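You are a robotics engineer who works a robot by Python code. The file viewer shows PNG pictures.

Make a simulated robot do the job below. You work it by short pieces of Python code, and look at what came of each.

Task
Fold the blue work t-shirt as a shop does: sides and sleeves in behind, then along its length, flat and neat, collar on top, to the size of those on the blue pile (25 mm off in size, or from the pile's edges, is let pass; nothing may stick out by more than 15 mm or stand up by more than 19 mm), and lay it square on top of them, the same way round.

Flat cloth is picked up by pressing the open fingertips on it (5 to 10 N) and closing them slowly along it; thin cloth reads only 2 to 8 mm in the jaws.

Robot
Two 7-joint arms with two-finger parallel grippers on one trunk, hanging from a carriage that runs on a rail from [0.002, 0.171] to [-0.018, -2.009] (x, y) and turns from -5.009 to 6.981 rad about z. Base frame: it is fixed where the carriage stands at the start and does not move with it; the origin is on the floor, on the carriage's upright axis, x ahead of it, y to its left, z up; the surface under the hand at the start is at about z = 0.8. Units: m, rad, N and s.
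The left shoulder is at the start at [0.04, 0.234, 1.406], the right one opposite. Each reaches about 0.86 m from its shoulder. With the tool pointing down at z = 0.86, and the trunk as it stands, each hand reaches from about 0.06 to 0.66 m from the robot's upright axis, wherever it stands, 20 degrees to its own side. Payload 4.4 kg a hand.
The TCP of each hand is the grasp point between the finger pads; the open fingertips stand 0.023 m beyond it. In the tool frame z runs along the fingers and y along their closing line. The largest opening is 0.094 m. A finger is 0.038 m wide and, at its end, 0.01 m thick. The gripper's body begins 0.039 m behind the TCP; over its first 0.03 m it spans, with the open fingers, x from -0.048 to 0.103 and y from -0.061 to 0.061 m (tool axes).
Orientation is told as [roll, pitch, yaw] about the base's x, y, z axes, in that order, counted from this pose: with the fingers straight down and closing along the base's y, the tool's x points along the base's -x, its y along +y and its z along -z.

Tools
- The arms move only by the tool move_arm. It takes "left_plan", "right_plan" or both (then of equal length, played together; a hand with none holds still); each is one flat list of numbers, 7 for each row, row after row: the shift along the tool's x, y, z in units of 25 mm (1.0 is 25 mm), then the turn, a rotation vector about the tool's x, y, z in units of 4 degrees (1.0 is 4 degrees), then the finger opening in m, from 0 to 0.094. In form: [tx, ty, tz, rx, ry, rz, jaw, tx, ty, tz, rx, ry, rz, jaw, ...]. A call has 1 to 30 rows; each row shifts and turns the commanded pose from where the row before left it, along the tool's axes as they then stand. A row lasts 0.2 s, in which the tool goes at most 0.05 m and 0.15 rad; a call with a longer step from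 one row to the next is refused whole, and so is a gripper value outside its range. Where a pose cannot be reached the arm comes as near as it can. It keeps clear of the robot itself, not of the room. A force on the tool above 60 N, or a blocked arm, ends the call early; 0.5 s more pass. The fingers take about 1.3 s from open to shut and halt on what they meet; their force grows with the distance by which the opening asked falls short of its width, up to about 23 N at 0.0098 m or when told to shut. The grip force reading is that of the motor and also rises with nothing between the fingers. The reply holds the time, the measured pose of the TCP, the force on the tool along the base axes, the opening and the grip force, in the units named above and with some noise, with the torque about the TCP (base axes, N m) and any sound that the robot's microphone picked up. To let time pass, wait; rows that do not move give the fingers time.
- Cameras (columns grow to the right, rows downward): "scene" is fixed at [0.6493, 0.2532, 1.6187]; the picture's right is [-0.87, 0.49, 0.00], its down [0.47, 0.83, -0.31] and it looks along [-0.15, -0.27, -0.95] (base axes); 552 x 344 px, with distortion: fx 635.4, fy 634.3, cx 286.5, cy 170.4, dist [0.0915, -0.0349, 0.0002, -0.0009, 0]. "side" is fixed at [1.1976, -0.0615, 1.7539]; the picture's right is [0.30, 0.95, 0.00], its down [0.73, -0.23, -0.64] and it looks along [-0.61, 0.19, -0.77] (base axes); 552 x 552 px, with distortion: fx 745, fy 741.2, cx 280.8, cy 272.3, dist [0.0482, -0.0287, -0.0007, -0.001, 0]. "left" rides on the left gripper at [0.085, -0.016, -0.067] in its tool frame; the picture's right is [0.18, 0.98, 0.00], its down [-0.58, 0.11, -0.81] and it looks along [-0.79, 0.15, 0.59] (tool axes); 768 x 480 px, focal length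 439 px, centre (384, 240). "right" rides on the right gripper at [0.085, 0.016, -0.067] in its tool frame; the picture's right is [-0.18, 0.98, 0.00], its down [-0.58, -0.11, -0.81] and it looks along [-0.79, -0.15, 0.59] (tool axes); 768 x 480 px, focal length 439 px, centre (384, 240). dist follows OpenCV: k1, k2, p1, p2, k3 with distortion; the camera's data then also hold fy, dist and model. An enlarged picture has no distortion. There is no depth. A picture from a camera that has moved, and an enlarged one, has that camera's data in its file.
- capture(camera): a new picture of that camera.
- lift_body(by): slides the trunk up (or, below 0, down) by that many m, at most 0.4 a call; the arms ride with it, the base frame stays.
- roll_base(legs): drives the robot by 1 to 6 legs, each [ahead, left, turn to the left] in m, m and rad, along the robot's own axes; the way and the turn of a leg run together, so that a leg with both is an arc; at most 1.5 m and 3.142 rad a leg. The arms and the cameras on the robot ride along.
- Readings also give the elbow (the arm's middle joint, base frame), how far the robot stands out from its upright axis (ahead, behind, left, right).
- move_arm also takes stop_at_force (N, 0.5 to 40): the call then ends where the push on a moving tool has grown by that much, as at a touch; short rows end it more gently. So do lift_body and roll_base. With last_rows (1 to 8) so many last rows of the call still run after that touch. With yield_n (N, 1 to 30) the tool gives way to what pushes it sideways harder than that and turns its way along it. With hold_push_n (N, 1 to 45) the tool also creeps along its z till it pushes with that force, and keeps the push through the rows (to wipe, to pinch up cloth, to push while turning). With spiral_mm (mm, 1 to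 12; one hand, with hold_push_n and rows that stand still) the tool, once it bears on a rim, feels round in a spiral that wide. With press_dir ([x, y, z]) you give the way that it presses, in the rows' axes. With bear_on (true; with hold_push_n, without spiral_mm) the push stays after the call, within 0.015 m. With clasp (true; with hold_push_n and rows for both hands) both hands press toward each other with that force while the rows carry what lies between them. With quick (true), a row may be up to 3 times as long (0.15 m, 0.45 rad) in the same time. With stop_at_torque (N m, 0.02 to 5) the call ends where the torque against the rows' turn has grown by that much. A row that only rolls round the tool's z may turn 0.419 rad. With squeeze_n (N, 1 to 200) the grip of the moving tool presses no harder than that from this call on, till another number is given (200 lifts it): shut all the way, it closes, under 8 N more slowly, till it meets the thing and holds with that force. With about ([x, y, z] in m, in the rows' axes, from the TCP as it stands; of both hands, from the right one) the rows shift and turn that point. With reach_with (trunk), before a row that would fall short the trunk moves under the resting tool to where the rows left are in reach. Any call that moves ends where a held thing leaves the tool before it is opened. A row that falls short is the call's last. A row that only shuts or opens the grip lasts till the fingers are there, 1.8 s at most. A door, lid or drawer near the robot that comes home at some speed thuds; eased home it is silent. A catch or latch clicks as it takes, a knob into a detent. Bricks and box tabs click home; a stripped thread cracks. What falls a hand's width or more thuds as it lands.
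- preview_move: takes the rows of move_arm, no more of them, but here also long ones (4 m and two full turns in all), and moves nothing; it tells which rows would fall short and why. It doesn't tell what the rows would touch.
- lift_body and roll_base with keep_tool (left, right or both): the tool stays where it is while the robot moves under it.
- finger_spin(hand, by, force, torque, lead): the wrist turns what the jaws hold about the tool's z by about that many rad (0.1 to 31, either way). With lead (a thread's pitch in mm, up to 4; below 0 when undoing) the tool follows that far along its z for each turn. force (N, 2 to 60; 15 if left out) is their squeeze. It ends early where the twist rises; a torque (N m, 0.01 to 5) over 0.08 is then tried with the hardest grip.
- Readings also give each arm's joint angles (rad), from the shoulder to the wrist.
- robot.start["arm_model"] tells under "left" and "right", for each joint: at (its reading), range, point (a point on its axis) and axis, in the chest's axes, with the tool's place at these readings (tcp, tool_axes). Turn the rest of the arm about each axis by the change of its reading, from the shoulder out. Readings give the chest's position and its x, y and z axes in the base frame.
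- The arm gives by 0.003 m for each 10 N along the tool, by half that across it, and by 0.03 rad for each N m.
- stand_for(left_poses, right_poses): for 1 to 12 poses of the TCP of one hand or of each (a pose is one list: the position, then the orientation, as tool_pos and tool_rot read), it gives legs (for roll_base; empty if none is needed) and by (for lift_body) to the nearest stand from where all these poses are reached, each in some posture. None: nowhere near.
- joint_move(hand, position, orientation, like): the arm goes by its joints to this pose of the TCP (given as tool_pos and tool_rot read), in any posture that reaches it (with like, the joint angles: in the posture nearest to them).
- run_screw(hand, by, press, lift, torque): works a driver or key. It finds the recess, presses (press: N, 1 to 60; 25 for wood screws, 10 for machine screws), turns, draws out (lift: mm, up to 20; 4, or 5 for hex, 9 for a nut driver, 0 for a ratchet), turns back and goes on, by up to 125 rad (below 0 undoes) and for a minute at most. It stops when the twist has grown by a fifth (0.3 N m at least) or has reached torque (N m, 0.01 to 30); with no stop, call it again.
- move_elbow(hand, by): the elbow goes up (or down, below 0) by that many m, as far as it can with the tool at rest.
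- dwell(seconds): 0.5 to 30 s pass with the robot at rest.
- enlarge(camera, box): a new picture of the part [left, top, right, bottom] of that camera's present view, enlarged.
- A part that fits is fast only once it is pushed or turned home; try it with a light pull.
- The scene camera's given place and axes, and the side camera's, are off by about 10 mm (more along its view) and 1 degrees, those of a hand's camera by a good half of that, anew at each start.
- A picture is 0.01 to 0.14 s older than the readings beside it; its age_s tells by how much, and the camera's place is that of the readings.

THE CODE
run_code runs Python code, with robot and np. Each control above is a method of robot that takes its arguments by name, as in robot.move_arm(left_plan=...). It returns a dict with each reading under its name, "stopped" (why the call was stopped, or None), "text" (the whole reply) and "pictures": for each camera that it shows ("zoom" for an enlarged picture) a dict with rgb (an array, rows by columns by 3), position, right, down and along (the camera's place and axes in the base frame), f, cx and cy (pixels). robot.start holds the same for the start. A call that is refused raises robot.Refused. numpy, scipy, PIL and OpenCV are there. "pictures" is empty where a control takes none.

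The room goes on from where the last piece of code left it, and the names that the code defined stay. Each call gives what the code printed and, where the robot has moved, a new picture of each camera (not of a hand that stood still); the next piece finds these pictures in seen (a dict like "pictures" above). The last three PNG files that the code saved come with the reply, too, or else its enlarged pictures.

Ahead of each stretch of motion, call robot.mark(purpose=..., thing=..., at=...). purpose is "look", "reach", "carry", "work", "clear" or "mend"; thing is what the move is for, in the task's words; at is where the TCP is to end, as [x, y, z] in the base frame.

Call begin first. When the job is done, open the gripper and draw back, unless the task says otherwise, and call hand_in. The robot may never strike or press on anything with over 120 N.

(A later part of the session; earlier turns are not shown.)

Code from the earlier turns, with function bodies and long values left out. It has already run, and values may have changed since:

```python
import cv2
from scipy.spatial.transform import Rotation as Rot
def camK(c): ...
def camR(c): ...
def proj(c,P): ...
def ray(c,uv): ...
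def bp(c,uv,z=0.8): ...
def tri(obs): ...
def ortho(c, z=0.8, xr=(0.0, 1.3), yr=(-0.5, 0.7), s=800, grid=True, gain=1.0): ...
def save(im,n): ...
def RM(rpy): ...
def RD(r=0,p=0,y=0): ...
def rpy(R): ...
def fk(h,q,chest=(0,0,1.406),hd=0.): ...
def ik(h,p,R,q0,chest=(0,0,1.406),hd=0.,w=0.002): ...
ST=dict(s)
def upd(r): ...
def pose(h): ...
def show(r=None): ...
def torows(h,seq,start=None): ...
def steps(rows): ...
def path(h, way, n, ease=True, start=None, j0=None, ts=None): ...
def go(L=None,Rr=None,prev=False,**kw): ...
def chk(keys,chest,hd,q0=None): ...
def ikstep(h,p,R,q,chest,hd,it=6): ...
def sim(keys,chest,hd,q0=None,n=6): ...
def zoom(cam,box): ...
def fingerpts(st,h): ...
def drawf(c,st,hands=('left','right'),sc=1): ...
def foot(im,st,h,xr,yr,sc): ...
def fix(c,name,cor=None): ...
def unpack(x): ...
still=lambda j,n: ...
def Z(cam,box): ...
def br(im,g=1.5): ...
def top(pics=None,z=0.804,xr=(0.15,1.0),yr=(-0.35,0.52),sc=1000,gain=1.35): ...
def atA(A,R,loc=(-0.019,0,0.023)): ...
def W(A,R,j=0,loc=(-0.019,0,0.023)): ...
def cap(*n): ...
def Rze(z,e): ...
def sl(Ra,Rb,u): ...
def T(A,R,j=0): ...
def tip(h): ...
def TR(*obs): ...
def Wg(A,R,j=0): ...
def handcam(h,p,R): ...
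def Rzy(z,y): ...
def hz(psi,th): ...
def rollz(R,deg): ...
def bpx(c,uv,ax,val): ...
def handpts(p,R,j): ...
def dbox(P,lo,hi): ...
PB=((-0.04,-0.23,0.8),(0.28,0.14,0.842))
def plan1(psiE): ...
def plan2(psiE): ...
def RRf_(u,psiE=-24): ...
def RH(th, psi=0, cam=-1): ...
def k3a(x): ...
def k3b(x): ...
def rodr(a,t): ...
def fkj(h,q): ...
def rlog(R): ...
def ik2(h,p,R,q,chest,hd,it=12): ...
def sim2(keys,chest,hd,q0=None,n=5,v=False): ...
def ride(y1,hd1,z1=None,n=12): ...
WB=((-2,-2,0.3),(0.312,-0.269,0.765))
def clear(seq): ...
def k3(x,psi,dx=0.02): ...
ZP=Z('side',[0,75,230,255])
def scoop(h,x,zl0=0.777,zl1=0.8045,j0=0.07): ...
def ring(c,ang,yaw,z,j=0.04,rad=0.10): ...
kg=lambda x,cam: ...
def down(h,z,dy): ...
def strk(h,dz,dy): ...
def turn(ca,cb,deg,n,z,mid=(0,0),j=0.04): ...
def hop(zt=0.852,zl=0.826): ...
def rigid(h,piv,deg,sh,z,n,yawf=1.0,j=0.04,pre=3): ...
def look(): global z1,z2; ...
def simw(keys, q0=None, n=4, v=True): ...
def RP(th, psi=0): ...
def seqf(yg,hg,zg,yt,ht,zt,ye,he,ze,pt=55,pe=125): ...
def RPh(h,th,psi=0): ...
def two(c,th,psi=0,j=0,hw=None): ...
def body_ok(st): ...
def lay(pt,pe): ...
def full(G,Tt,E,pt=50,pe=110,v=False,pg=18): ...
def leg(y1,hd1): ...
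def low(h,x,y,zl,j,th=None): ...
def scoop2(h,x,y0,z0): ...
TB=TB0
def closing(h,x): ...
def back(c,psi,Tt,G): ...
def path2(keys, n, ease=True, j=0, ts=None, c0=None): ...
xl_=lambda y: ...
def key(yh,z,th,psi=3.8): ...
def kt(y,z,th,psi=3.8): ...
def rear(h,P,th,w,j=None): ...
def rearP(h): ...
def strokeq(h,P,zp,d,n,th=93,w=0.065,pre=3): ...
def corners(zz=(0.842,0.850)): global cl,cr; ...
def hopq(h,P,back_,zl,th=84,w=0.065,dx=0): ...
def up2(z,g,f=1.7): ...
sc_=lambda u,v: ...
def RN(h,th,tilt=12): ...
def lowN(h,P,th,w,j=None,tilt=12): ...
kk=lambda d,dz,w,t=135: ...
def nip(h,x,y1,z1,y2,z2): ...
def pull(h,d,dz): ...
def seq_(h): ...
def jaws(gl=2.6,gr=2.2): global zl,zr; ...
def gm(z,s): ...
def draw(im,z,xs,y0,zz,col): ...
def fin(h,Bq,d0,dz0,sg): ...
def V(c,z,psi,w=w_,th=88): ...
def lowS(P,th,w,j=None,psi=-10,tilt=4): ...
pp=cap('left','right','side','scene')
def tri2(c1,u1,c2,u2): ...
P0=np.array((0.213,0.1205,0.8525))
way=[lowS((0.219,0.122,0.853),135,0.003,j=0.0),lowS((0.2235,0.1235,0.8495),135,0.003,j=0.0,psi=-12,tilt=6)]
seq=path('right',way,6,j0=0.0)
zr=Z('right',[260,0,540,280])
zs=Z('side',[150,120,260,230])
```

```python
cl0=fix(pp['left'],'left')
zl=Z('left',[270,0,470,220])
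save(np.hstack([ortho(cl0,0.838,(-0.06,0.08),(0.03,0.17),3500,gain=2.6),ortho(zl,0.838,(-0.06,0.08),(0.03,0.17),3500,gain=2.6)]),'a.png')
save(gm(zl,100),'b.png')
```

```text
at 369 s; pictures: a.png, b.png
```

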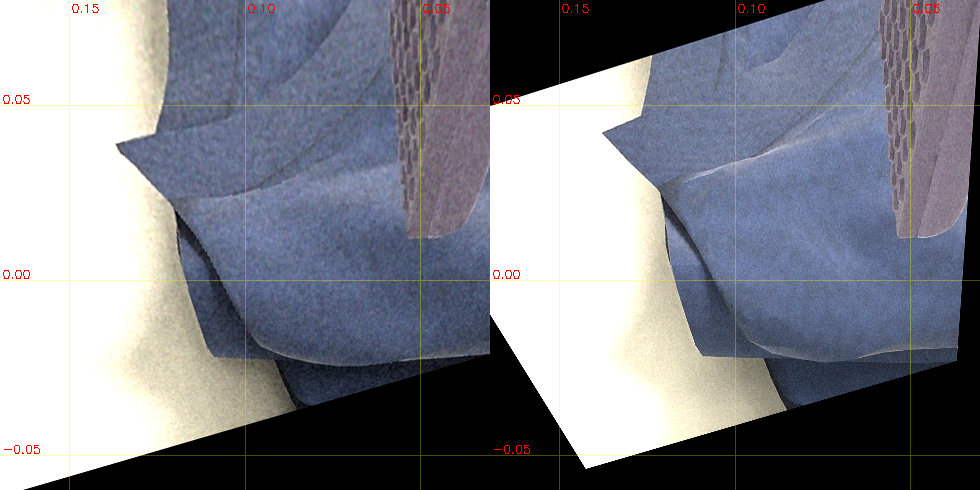

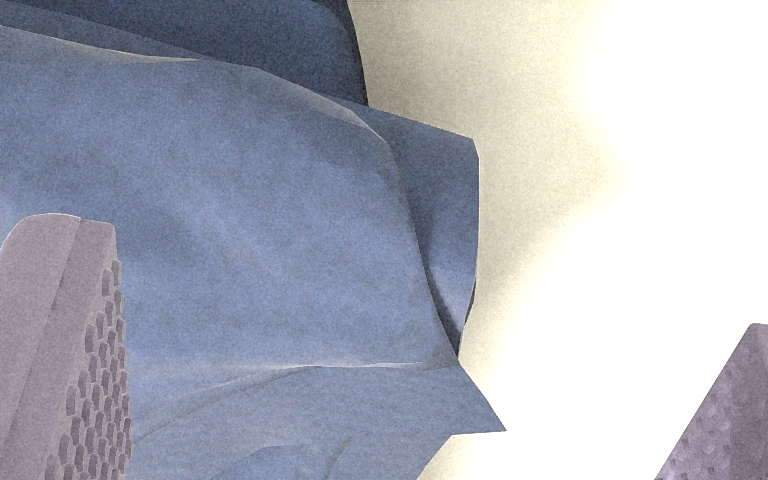

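```python
kw=dict(psi=-12,tilt=6)
p1,R1,_=lowS((0.224,0.1245,0.8455),135,0.003,j=0.0,**kw)
f=np.array([np.sin(np.radians(12)),np.cos(np.radians(12)),0])
yv=R1[:,1];yv=yv if yv@f<0 else -yv   # towards the upper finger
seq=path('right',[(p1,R1,0.0)],2,j0=0.0)
# open, upper finger about still
for w,d in ((0.008,0.001),(0.014,0.003),(0.020,0.006),(0.022,0.008)):
    seq.append((p1-yv*d+f*0.0005,R1,w))
p2=seq[-1][0]
seq+=path('right',[(p2+f*0.014+[0,0,0.004],R1,0.022),(p2+f*0.032+[0,0,0.022],R1,0.022)],5,start=(p2,R1),j0=0.022)
p=go(Rr=seq,prev=True)
print(WB,TB,PB)
if 'every row' in p['text']:
    robot.mark(purpose='clear',thing='blue work t-shirt',at=[float(v) for v in seq[-1][0]])
    go(Rr=seq)
    zr=Z('right',[300,0,600,260]);zs=Z('side',[150,120,260,230])
    save(gm(zr,130),'a.png');save(gm(zs,140),'b.png');save(gm(Z('left',[200,30,480,370]),110),'c.png')
```

```text
{'right_plan': (np.float64(0.0095), np.float64(0.003), 11)}
every row is in reach
((-2, -2, 0.3), (0.312, -0.269, 0.765)) ((-2, -0.269, 0.3), (1.12, 0.47, 0.8005)) ((-0.04, -0.23, 0.8), (0.28, 0.14, 0.842))
{'right_plan': (np.float64(0.0095), np.float64(0.003), 11)}
t 371.9 stopped None base [-0.002, -0.3573, 1.416] chest [-0.0029, -0.3573, 1.1725]
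  left [-0.0196, 0.1034, 0.9175] [-1.9, -0.1, 4.5] F [-0.7, 2.3, -0.1] w 0.0707 g 0.1 elb [-0.305, 0.08, 1.238] q [1.805, 0.428, -2.142, 1.929, 1.656, -1.056, 0.072]
  right [0.2358, 0.1766, 0.8795] [44.9, -6.0, 168.0] F [1.8, -3.2, -0.5] w 0.0221 g 0.0 elb [0.366, -0.01, 1.096] q [1.379, 0.286, -1.787, 0.838, -1.018, 1.855, 2.136]
at 372 s; pictures: scene, right, side, a.png, b.png, c.png
```

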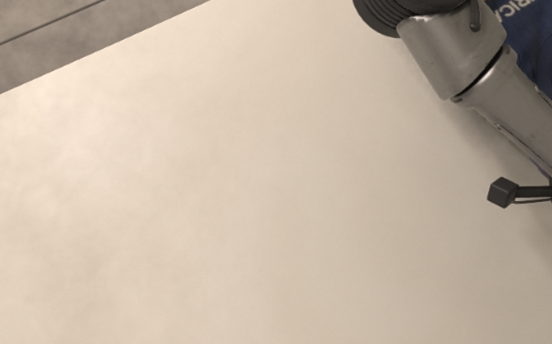

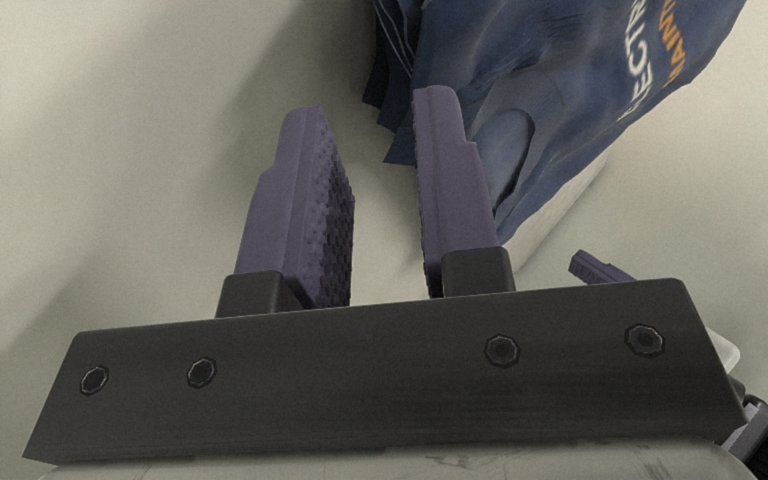

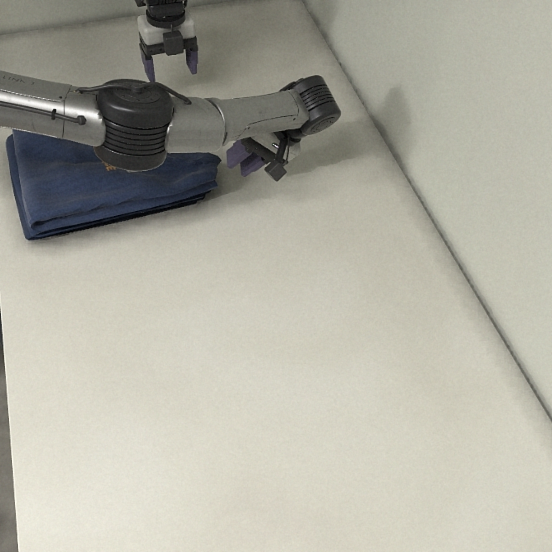

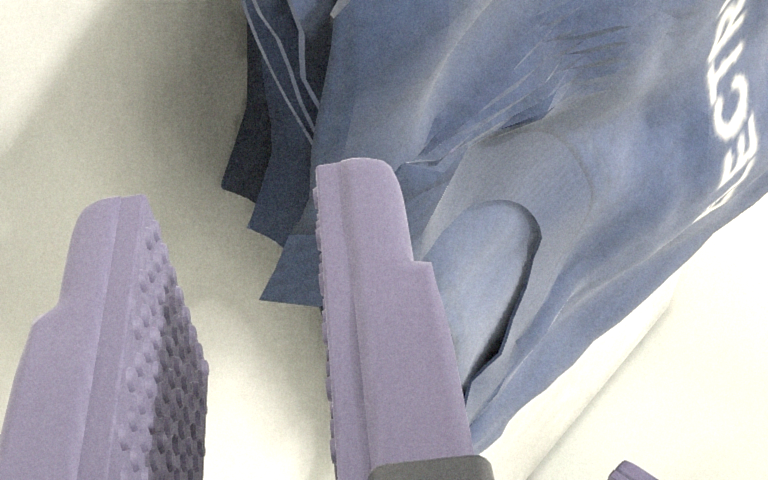

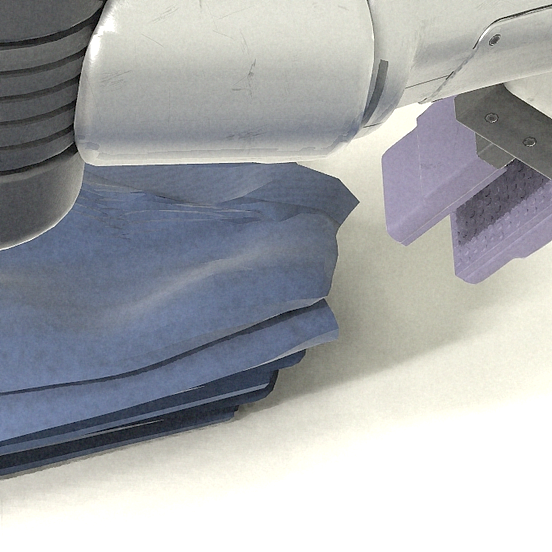

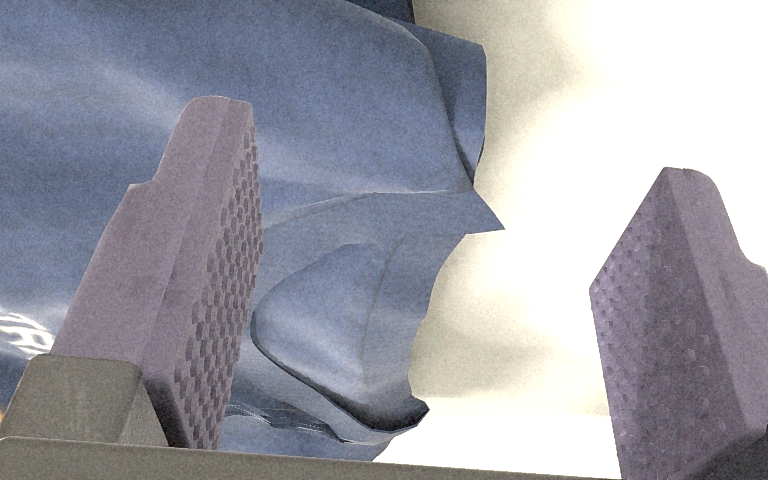

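```python
print('chest corner',tri2(zr,(332,17),zs,(327,298)))
print('neck tip',tri2(zr,(260,299),zs,(359,203)))
print('hem corner at z .833',bp(zs,np.array([[338,340.],[338,330]]),0.833).round(4))
ride(-0.357,1.416,1.42)
ride(-0.6,1.416,1.35)
print(ST.keys())
print(robot.start.get('chest position'))
```

```text
chest corner (array([0.2416, 0.1207, 0.8469]), 0.0007)
neck tip (array([0.1831, 0.1469, 0.8344]), 0.0006)
hem corner at z .833 [[0.25   0.1218 0.833 ]
 [0.2451 0.1231 0.833 ]]
left table: finger 0.092 body 0.154 | pile 0.051 | wall 0.300 | board 0.350 rows [ 0  0  0 11  0] elbow: table 0.361 pile 0.399 wall 0.315 end [-0.017  0.104  1.165]
right table: finger 0.046 body 0.066 | pile 0.027 | wall 0.123 | board 0.426 rows [ 0  0  0 11  0] elbow: table 0.219 pile 0.193 wall 0.406 end [0.239 0.177 1.127]
left table: finger 0.092 body 0.154 | pile 0.051 | wall 0.301 | board 0.298 rows [0 0 0 0 7] elbow: table 0.361 pile 0.399 wall 0.316 end [-0.017 -0.139  1.095]
right table: finger 0.046 body 0.066 | pile 0.023 | wall 0.123 | board 0.326 rows [ 0  0  1  0 11] elbow: table 0.219 pile 0.193 wall 0.406 end [ 0.239 -0.066  1.057]
dict_keys(['stopped', 'text', 'time_s', 'left_tool_pos', 'left_tool_rot', 'left_force', 'left_ft_torque', 'left_gripper_width', 'left_finger_force', 'left_joint angles', 'left_elbow', 'right_tool_pos', 'right_tool_rot', 'right_force', 'right_ft_torque', 'right_gripper_width', 'right_finger_force', 'right_joint angles', 'right_elbow', 'trunk travel left (down, up)', 'robot x, y, heading', 'stands out', 'chest position', 'chest axes', 'pictures', 'arm_model', "left joints allow a turn about the tool's z of", "right joints allow a turn about the tool's z of", 'left_mean force', 'right_mean force', 'stops so far', 'stopped in leg 1'])
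[0.0, -0.0, 1.406]
at 372 s; pictures: none, as the robot has not moved
```

```python
ey=np.array([0,1.,0])
for tl,pl in((20,(-0.04,0.02,1.0)),(15,(-0.02,0.04,1.0)),(25,(-0.05,0.0,1.0))):
    RL=rodr(ey,np.radians(tl))@RPh('left',90,4);RR=rodr(ey,np.radians(-tl))@RPh('right',100,-5)
    print(tl,RL[:,2].round(2),RR[:,2].round(2))
    print(simw([(-0.357,1.416,1.1725,(pl,RL),((0.30,0.05,1.0),RR))])[1])
```

```text
20 [-0.34  0.   -0.94] [ 0.32 -0.17 -0.93]
l [-0.36  1.42  1.17] [-0.04  0.02  1.  ] [-0.34  0.   -0.94] err 0.000 mar 0.36 q [ 2.02  0.31 -2.11  2.16  1.84 -1.36  0.3 ] elb [-0.26  0.06  1.32]
r [-0.36  1.42  1.17] [0.3  0.05 1.  ] [ 0.32 -0.17 -0.93] err 0.000 mar 0.26 q [ 1.85  0.73 -1.99  2.   -1.48  1.65  2.75] elb [ 0.5  -0.1   1.24]
[ 0.     0.255  0.078 -0.297]
15 [-0.26  0.   -0.97] [ 0.24 -0.17 -0.96]
l [-0.36  1.42  1.17] [-0.02  0.04  1.  ] [-0.26  0.   -0.97] err 0.000 mar 0.43 q [ 2.    0.31 -2.09  2.09  1.83 -1.31  0.25] elb [-0.27  0.07  1.31]
r [-0.36  1.42  1.17] [0.3  0.05 1.  ] [ 0.24 -0.17 -0.96] err 0.000 mar 0.29 q [ 1.82  0.78 -1.94  2.   -1.46  1.62  2.71] elb [ 0.52 -0.11  1.23]
[ 0.     0.286  0.078 -0.297]
25 [-0.42  0.   -0.91] [ 0.4  -0.17 -0.9 ]
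l [-0.36  1.42  1.17] [-0.05  0.    1.  ] [-0.42  0.   -0.91] err 0.000 mar 0.31 q [ 2.03  0.27 -2.12  2.2   1.87 -1.41  0.36] elb [-0.25  0.06  1.32]
r [-0.36  1.42  1.17] [0.3  0.05 1.  ] [ 0.4  -0.17 -0.9 ] err 0.000 mar 0.22 q [ 1.88  0.69 -2.05  2.   -1.5   1.68  2.79] elb [ 0.49 -0.09  1.25]
[ 0.     0.215  0.078 -0.295]
at 372 s; pictures: none, as the robot has not moved
```

```python
RL=rodr(ey,np.radians(20))@RPh('left',90,4);RR=rodr(ey,np.radians(-20))@RPh('right',100,-5)
pr,Rr0=pose('right')
from scipy.spatial.transform import Slerp
Rm=Slerp([0,1],Rot.from_matrix([Rr0,RR]))(0.3).as_matrix()
L=path('left',[((-0.04,0.0,1.02),RL,0.094)],12)
Rr=path('right',[((0.252,0.155,0.935),Rm,0.045),((0.30,0.03,1.02),RR,0.094)],12)
print(clear(L));print(clear(Rr))
p=go(L,Rr,prev=True)
if 'every row' in p['text']:
    robot.mark(purpose='clear',thing='blue work t-shirt',at=[0.30,0.03,1.02])
    go(L,Rr)
```

```text
table: finger 0.098 body 0.159 | pile 0.056 | wall 0.306 | board 0.311 rows [ 0  0  0  0 11]
table: finger 0.056 body 0.080 | pile 0.033 | wall 0.128 | board 0.336 rows [ 0  0  0  0 11]
{'left_plan': (np.float64(0.0153), np.float64(0.037), 12), 'right_plan': (np.float64(0.0231), np.float64(0.083), 12)}
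every row is in reach
{'left_plan': (np.float64(0.0153), np.float64(0.037), 12), 'right_plan': (np.float64(0.0231), np.float64(0.083), 12)}
t 374.8 stopped None base [-0.002, -0.3573, 1.416] chest [-0.003, -0.3574, 1.1725]
  left [-0.0401, -0.0004, 1.0206] [1.4, 20.2, 4.3] F [-0.1, 1.3, -0.8] w 0.0928 g 0.1 elb [-0.261, 0.054, 1.337] q [2.08, 0.298, -2.089, 2.21, 1.902, -1.358, 0.332]
  right [0.3005, 0.0291, 1.0198] [7.9, 20.0, 174.6] F [2.6, -0.1, -3.4] w 0.0941 g 0.2 elb [0.517, -0.116, 1.242] q [1.854, 0.778, -1.927, 2.079, -1.466, 1.712, 2.789]
at 375 s; pictures: scene, right, left, side
```

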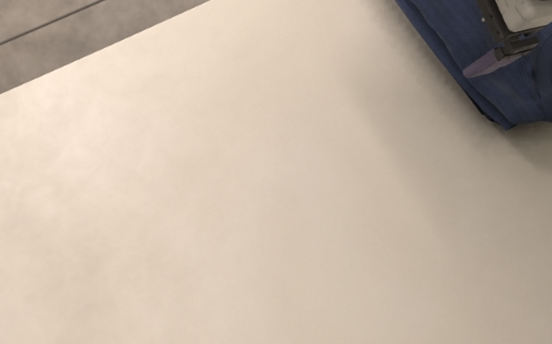

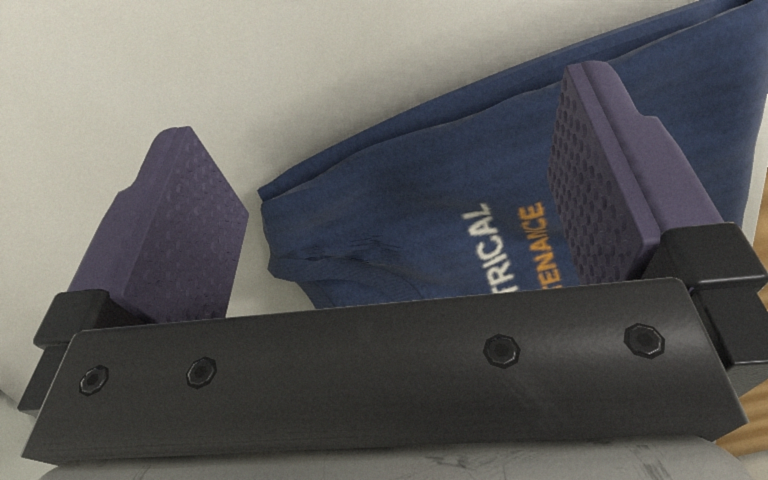

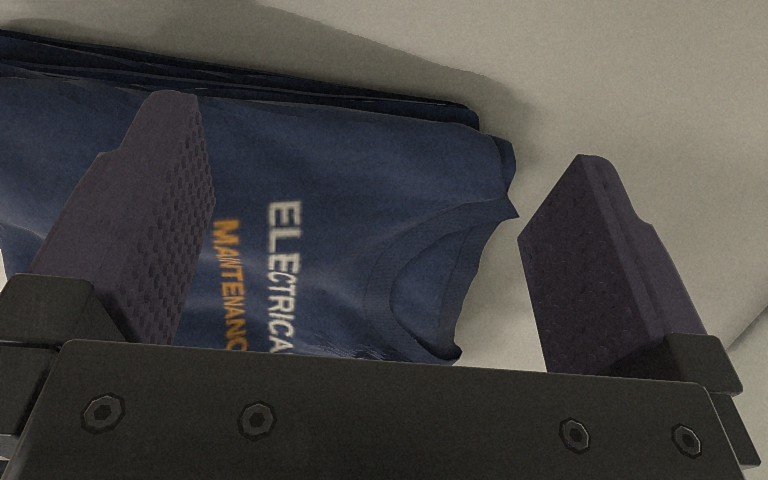

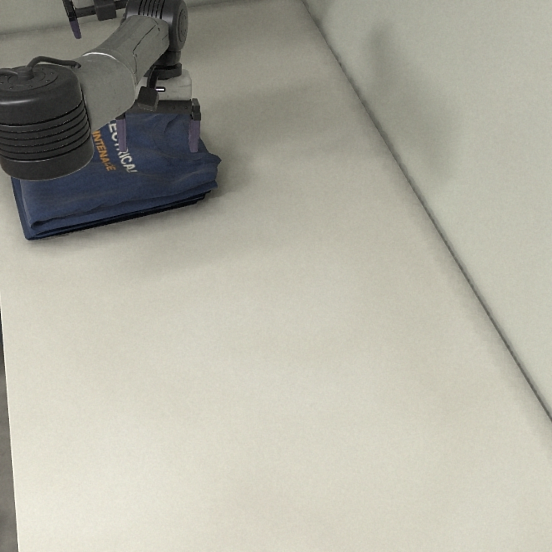

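```python
V1={}
V1['L']=fix(cap('left')['left'],'left');V1['R']=fix(cap('right')['right'],'right')
V1['La']=Z('left',[170,60,560,380]);V1['Lb']=Z('left',[0,0,300,280])
V1['Ra']=Z('right',[240,70,600,320]);V1['Rb']=Z('right',[470,0,768,260])
save(np.hstack([ortho(V1['L'],0.85,(-0.08,0.32),(-0.26,0.19),1500,gain=2.4),ortho(V1['R'],0.85,(-0.08,0.32),(-0.26,0.19),1500,gain=2.0)]),'a.png')
robot.mark(purpose='clear',thing='blue work t-shirt',at=[0.30,0.03,1.22])
r=upd(robot.lift_body(by=0.20));show(r)
zs=Z('side',[0,50,240,260]);save(gm(zs,150),'b.png')
pp=cap('left','right');V2={'L':fix(pp['left'],'left'),'R':fix(pp['right'],'right')}
save(np.vstack([br(pp['left']['rgb'],2),br(pp['right']['rgb'],2)]),'c.png')
```

```text
t 377.8 stopped None base [-0.002, -0.3573, 1.416] chest [-0.003, -0.3575, 1.3731]
  left [-0.0395, 0.0002, 1.2196] [1.4, 20.3, 4.2] F [0.9, 0.8, -1.0] w 0.0928 g 0.2 elb [-0.26, 0.055, 1.537] q [2.077, 0.297, -2.091, 2.206, 1.901, -1.358, 0.332]
  right [0.3004, 0.0293, 1.219] [8.0, 20.0, 174.6] F [2.8, 0.5, -2.2] w 0.0941 g 0.0 elb [0.516, -0.115, 1.445] q [1.861, 0.773, -1.941, 2.077, -1.463, 1.703, 2.787]
at 378 s; pictures: scene, right, left, side, a.png, b.png, c.png
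```

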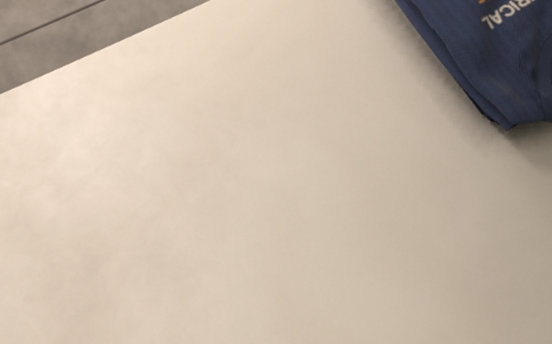

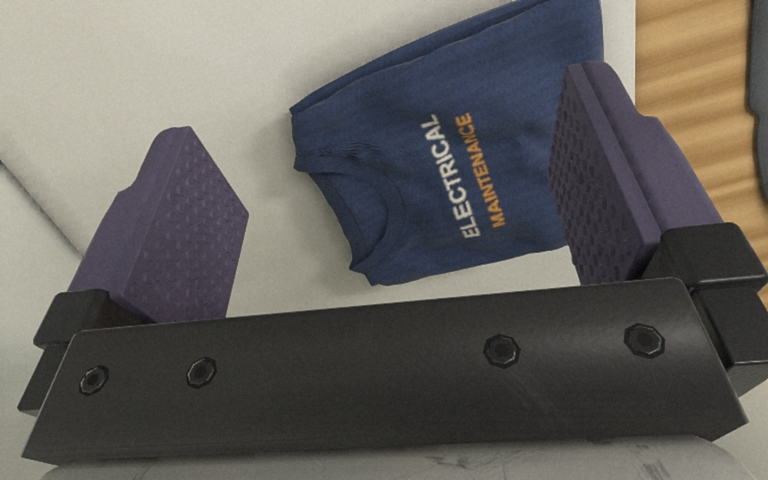

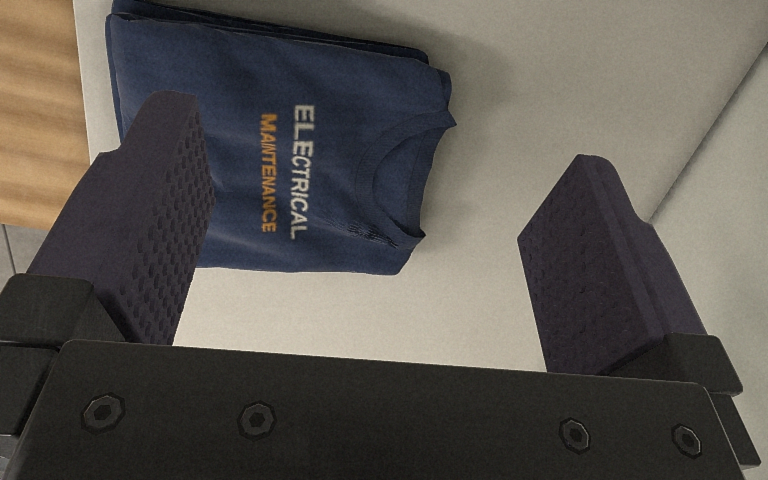

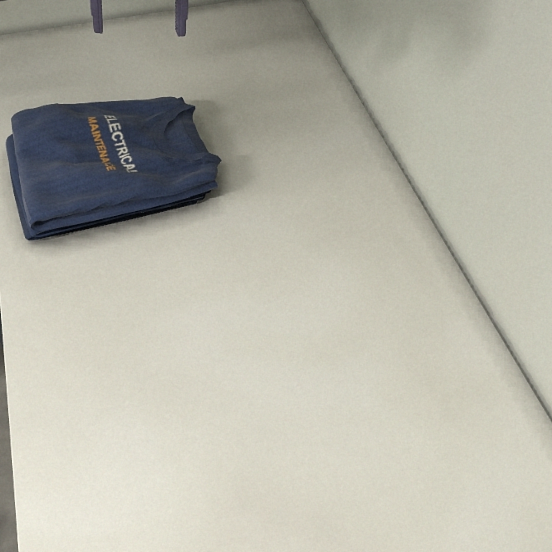

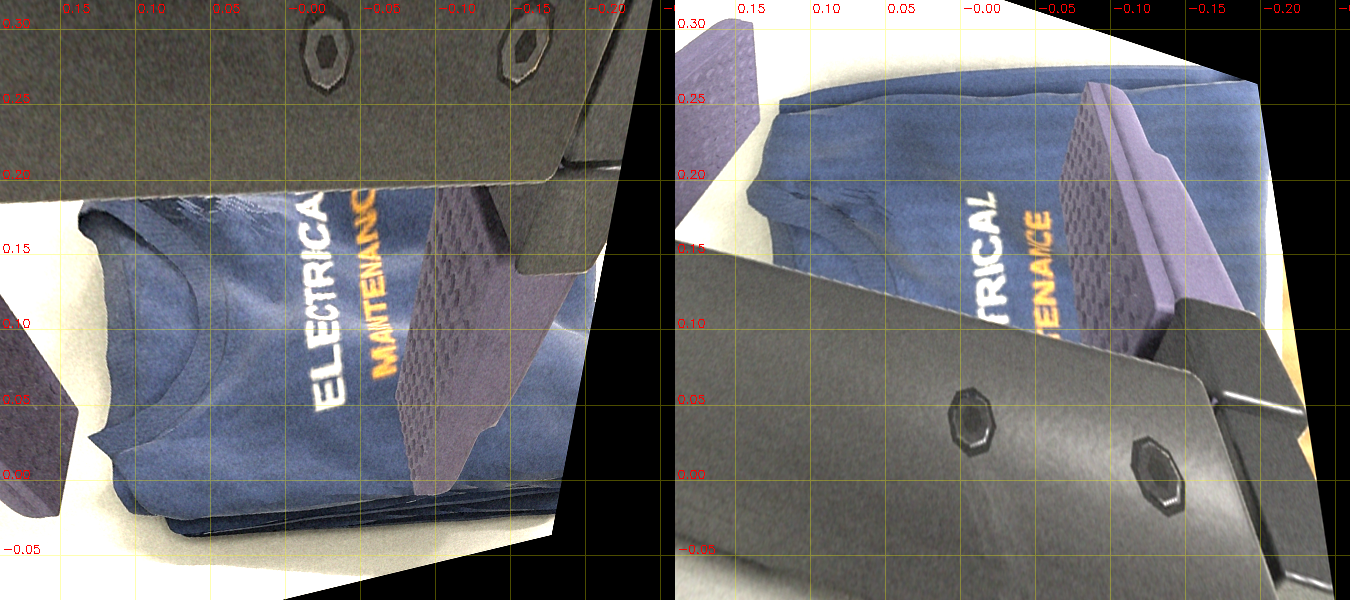

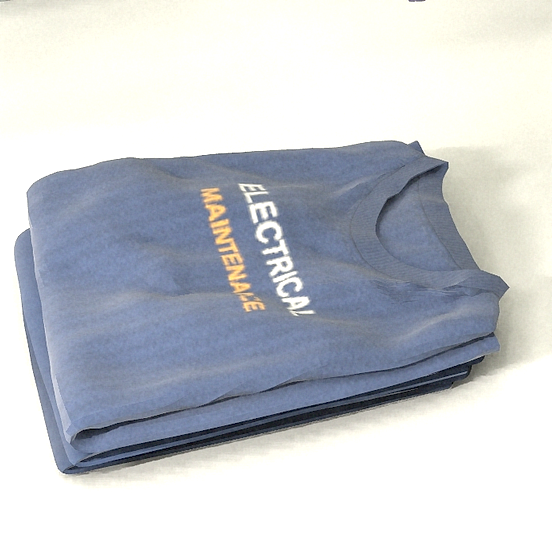

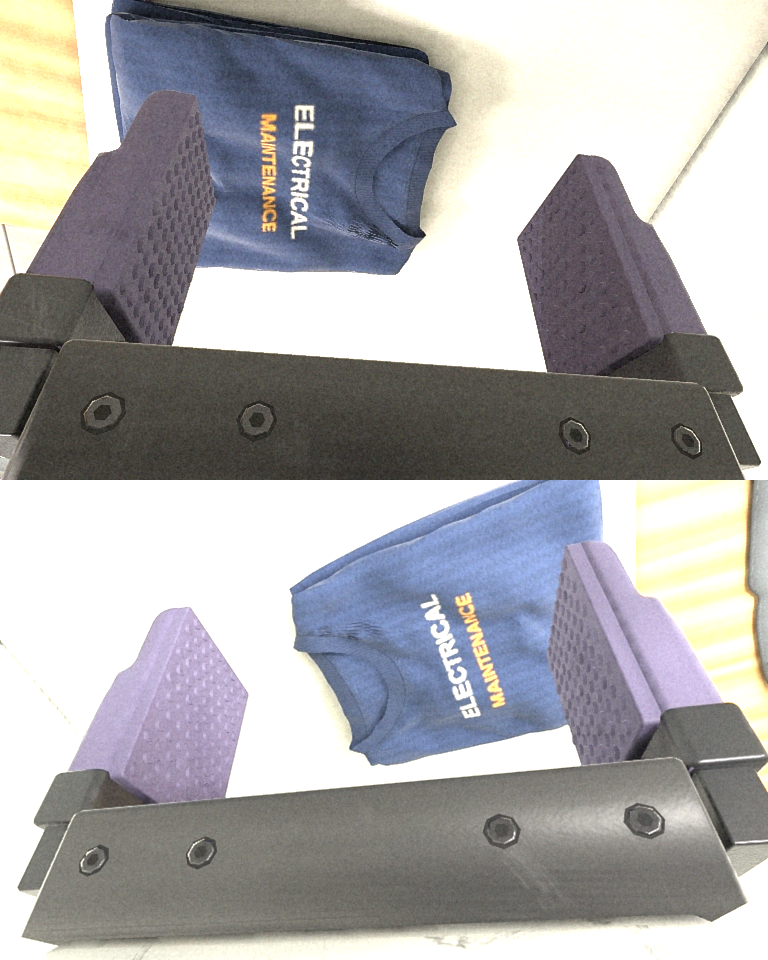

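```python
import time
from scipy.ndimage import gaussian_filter as gf
def avgZ(cam,box,n=3):
    c=Z(cam,box);a=c['rgb'].astype(float)
    for i in range(n-1): a+=Z(cam,box)['rgb']
    c=dict(c);c['rgb']=(a/n).astype(np.float32);return c
S1=avgZ('side',[0,90,130,245]);S2=avgZ('side',[95,85,230,230])
L1=avgZ('left',[95,0,320,200]);L2=avgZ('left',[190,30,470,285])
R1_=avgZ('right',[280,40,570,295]);R2_=avgZ('right',[420,0,640,200])
xr=(-0.04,0.29);yr=(-0.23,0.16);s=1000
H=int((xr[1]-xr[0])*s);W=int((yr[1]-yr[0])*s)
X=xr[1]-(np.arange(H)+.5)/s;Y=yr[1]-(np.arange(W)+.5)/s;YY,XX=np.meshgrid(Y,X)
def samp(cs,z):
    out=np.zeros((H,W,3),np.float32);n=np.zeros((H,W),np.float32)
    zz=np.broadcast_to(z,XX.shape).ravel()
    for c in cs:
        uv=np.nan_to_num(proj(c,np.c_[XX.ravel(),YY.ravel(),zz]),nan=-10).astype(np.float32)
        h_,w_=c['rgb'].shape[:2];u=uv[:,0].reshape(H,W);v=uv[:,1].reshape(H,W)
        m=np.clip(np.minimum(np.minimum(u,w_-1-u),np.minimum(v,h_-1-v))/30,0,1)
        out+=cv2.remap(cv2.GaussianBlur(np.float32(c['rgb']),(0,0),0.8),u,v,cv2.INTER_LINEAR)*m[...,None];n+=m
    return out/np.maximum(n,1e-6)[...,None],n>0.01
views={'S':[S1,S2],'L':[L1,L2],'R':[R1_,R2_]}
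im=[np.clip(samp(v,0.855)[0]*2.2,0,255).astype(np.uint8) for v in views.values()]
save(cv2.resize(np.hstack(im),None,fx=1.4,fy=1.4),'a.png')
save(gm(S1,150),'b.png');save(gm(L1,120),'c.png')
```

```text
at 378 s; pictures: a.png, b.png, c.png
```

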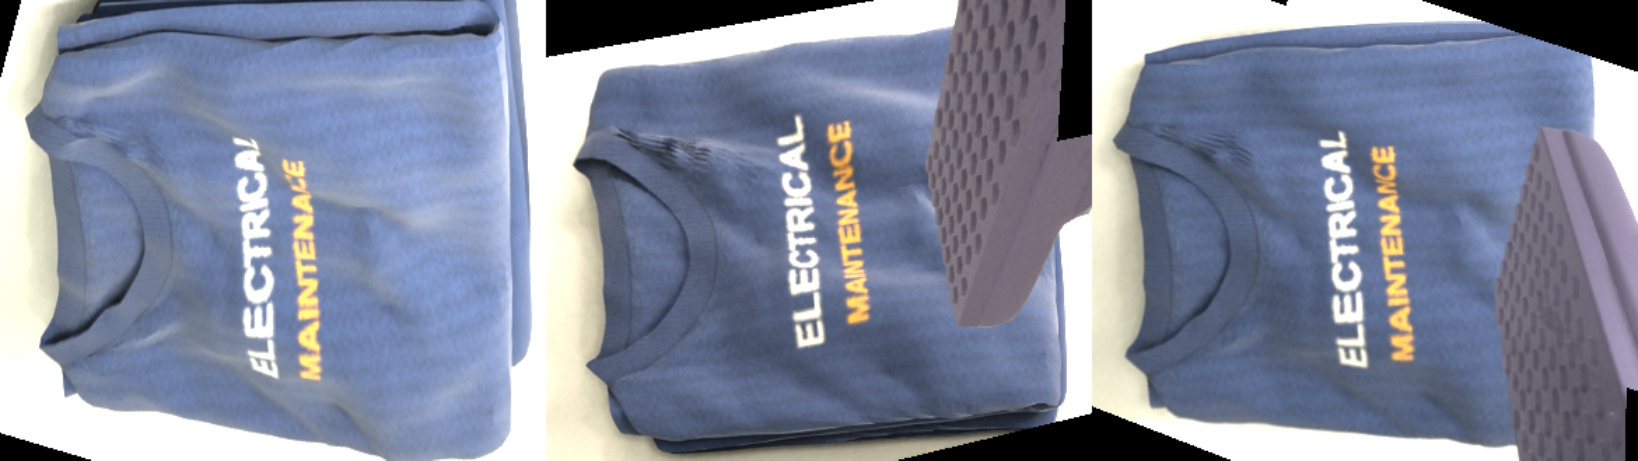

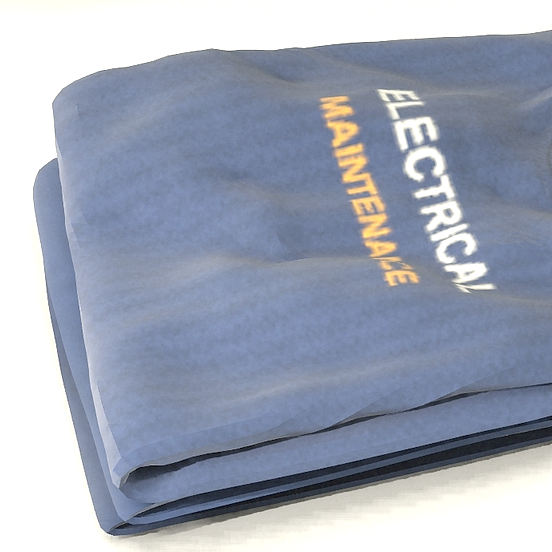

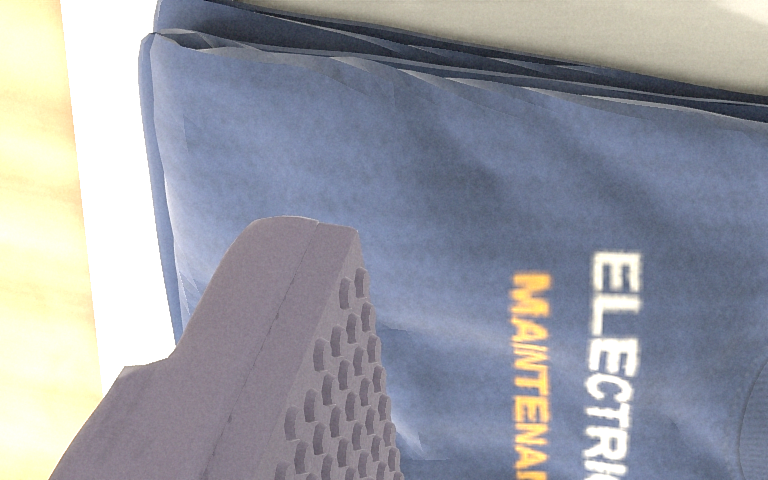

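```python
zsv=np.arange(0.826,0.892,0.001)
def feat(im):
    g=np.log(im.mean(2)+5);return gf(g,0.7)-gf(g,3.5)
def ncc(a,b,sg=6):
    return gf(a*b,sg)/np.sqrt(gf(a*a,sg)*gf(b*b,sg)+1e-12)
t0=time.time();C={k:[] for k in('SR','LR','SL')}
for z in zsv:
    F={k:samp(v,z) for k,v in views.items()};f_={k:np.clip(feat(F[k][0]),-0.03,0.03) for k in F}
    for k in C: C[k].append(ncc(f_[k[0]],f_[k[1]])*F[k[0]][1]*F[k[1]][1])
C={k:np.array(v) for k,v in C.items()};print(time.time()-t0)
def hm(c):
    zi=zsv[c.argmax(0)];cf=c.max(0)
    im=cv2.applyColorMap(np.clip((zi-0.83)/0.055*255,0,255).astype(np.uint8),cv2.COLORMAP_JET)[...,::-1].copy();im[cf<0.3]=0
    return im,zi,cf
ims=[hm(C[k])[0] for k in C]+[hm((C['SR']+C['LR']+C['SL'])/2.2)[0]]
save(cv2.resize(np.vstack([np.hstack(ims[:2]),np.hstack(ims[2:])]),None,fx=1.4,fy=1.4),'a.png')
for k in C:
    _,zi,cf=hm(C[k]);print(k)
    print('x\\y  ',' '.join('%5.2f'%y for y in np.arange(0.12,-0.21,-0.02)))
    for x in np.arange(0.25,-0.02,-0.02):
        i=int((xr[1]-x)*s);print('%5.2f'%x,' '.join(('%5d'%round(zi[i,int((yr[1]-y)*s)]*1000) if cf[i,int((yr[1]-y)*s)]>0.35 else '    .') for y in np.arange(0.12,-0.21,-0.02)))
```

```text
7.013343811035156
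SR
x\y    0.12  0.10  0.08  0.06  0.04  0.02 -0.00 -0.02 -0.04 -0.06 -0.08 -0.10 -0.12 -0.14 -0.16 -0.18 -0.20
 0.25     .   877   878   874   843   845   847   851   853   851   853   889   890   833   826   844     .
 0.23   853   888   836   835   860   876   861     .   845   862   846   848   850   849   879   833   857
 0.21   849   864   846     .     .   863   845   844   844   845   828   831   891   832   834   838   852
 0.19   849   850   877     .   847   849     .     .     .     .     .   887   889   844     .     .     .
 0.17     .   847   845   849     .     .   836   853   850   851   855   871     .   844     .     .     .
 0.15     .   846   841     .     .   833   831   856   845   845   861     .   869     .     .     .   880
 0.13     .     .   864   836     .     .   838     .   836   842   838   859   862     .     .     .     .
 0.11   890     .   828   830   831   848   836   838   838   840   838     .     .     .     .     .   856
 0.09   873     .   856   859   863   853   843   838   835   846   844   865     .     .     .     .   888
 0.07   859   853   851   853     .   832   832   872   840   855     .     .     .     .     .     .     .
 0.05   848   851   850   869   852   875   844   829   849   876   841     .     .     .     .     .   877
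 0.03   846   849   849   848     .     .     .   861   849     .   855     .     .     .     .     .   883
 0.01   884   883   886   826     .     .     .   855   860     .   867     .   853     .     .     .   871
-0.01     .   840   878   876   846   849   852   856   859   861   866   870   875     .     .     .   869
LR
x\y    0.12  0.10  0.08  0.06  0.04  0.02 -0.00 -0.02 -0.04 -0.06 -0.08 -0.10 -0.12 -0.14 -0.16 -0.18 -0.20
 0.25   842   840   869   868     .   835   841   873   873   830   874   873   876     .     .     .     .
 0.23   843     .     .     .     .   861   865   842   865   864   875   852     .     .     .     .   856
 0.21     .   862   848   847   849   831   866   868     .   871   878   833     .     .     .     .   865
 0.19   856   856   856     .   848   843   857   842     .   873     .   887     .     .   862     .   844
 0.17   856   853   853   859   874     .   832   892   882   854   873   838     .     .     .     .     .
 0.15   857   850   851   853   855   862   861     .   884   885   864   870     .     .     .     .     .
 0.13   892   884     .   857     .   857   835   838   835   888     .   872     .     .     .     .     .
 0.11   837   887   848     .     .   860   860     .   873   864     .   875     .     .     .   836     .
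 0.09   831     .   846   843   841   846   839   826   890   887   835     .   838     .     .     .     .
 0.07   826     .   845   846     .     .   881   875   891   881   880   836   882     .     .     .   892
 0.05   833   846   845   859   860   876   878   886     .   880   853   886   875     .     .     .   887
 0.03   892   849   851   851     .     .   837   869   871   884     .   873     .     .     .   833   868
 0.01   871   836     .   892   852   887   892   886   844     .   875   890   829     .     .     .     .
-0.01   854   870     .   857   856   865     .   876   880   873   874   880   882     .     .     .   871
SL
x\y    0.12  0.10  0.08  0.06  0.04  0.02 -0.00 -0.02 -0.04 -0.06 -0.08 -0.10 -0.12 -0.14 -0.16 -0.18 -0.20
 0.25   826   858   858   850     .     .   855   875   874   875   875   876   881     .     .     .   877
 0.23   848   874   867   873   874     .   886   858   891   863   850   850     .     .     .     .   874
 0.21     .   890     .   852   833     .     .   859   860   870   864   862     .     .     .     .   868
 0.19   892   868   866     .   848     .   855   857   869   871   892   874     .     .     .     .   865
 0.17     .   850   849   854     .   877   849   856   858   861     .   888     .     .     .     .     .
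 0.15   842   848   846   847     .   857   857   857   855   856   851     .     .     .     .     .     .
 0.13   838   841   847   846   849   840   843   858   858   861   879   850     .     .     .     .     .
 0.11   869   850   832   845   846   857   857   860   861   862   865   875   836     .     .   889     .
 0.09   860   856   847   850   852     .   875   839   859   867   868     .   860   859     .     .   848
 0.07   836   892   848   849   851   851   867   873   864   879   880     .   836     .     .     .   854
 0.05   880   848   847   856   855     .   870   866   869   880   874   886   886   885     .     .   855
 0.03   848   849   850   841   847     .   883   866   869     .     .     .   887   858     .   879   884
 0.01   845     .   874   852   830   851   878   876   866   884   886   883   850   836   849   836     .
-0.01   841   854     .   851   851   859   830   868   872   869   871   876   880   857   881   845   871
at 378 s; pictures: a.png
```

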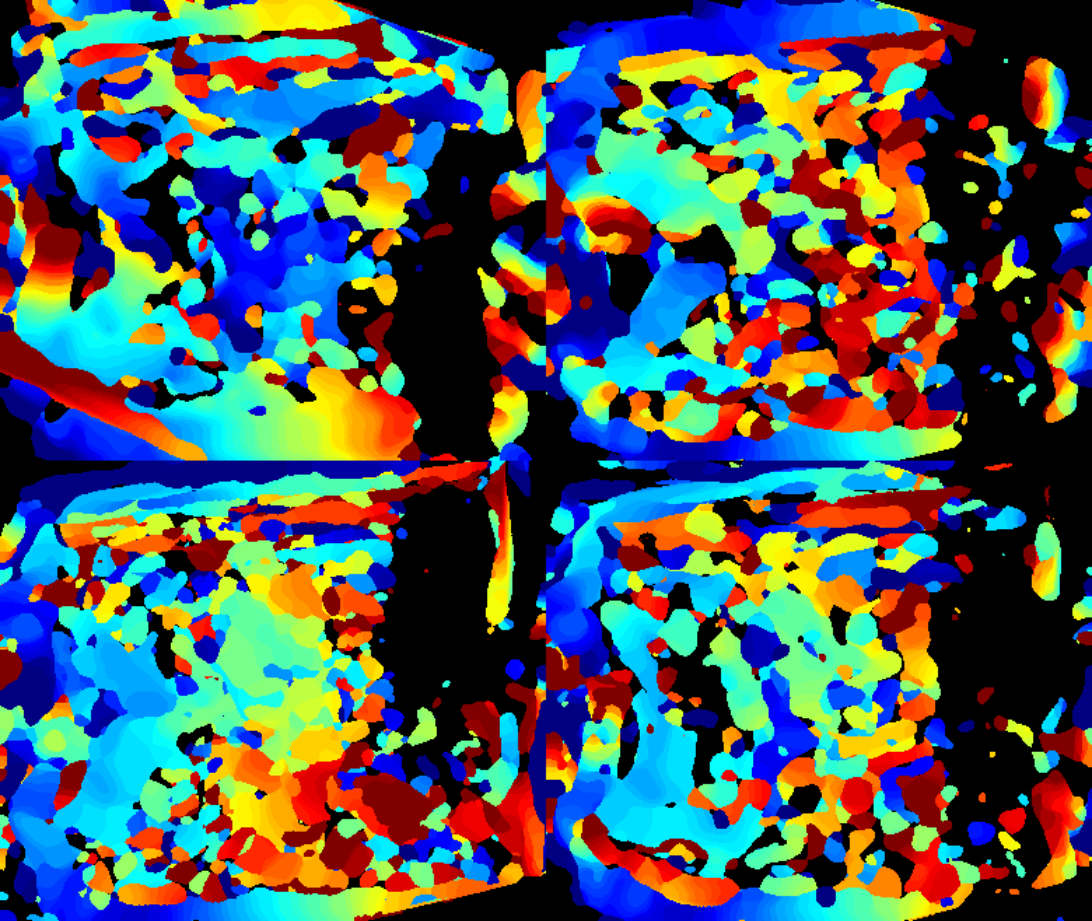

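```python
t0=time.time()
SS=[avgZ('side',b,3) for b in([5,95,97,187],[70,88,162,180],[10,155,102,247],[75,145,167,237],[135,90,227,182],[135,135,227,227])]
LL=[avgZ('left',b,3) for b in([100,5,292,125],[100,90,292,210],[250,30,442,150],[190,150,382,270])]
print(time.time()-t0)
zp=ZP if 'position' in ZP else None
print(type(ZP),list(ZP.keys()) if isinstance(ZP,dict) else '')
save(np.hstack([ortho(ZP,0.837,(-0.1,0.33),(-0.26,0.19),1300,gain=2),ortho(zs,0.837,(-0.1,0.33),(-0.26,0.19),1300,gain=2)]),'a.png')
save(gm(SS[0],140),'b.png');save(gm(LL[0],100),'c.png')
```

```text
12.541518449783325
<class 'dict'> ['position', 'right', 'down', 'along', 'f', 'cx', 'cy', 'age_s', 'rgb']
at 378 s; pictures: a.png, b.png, c.png
```

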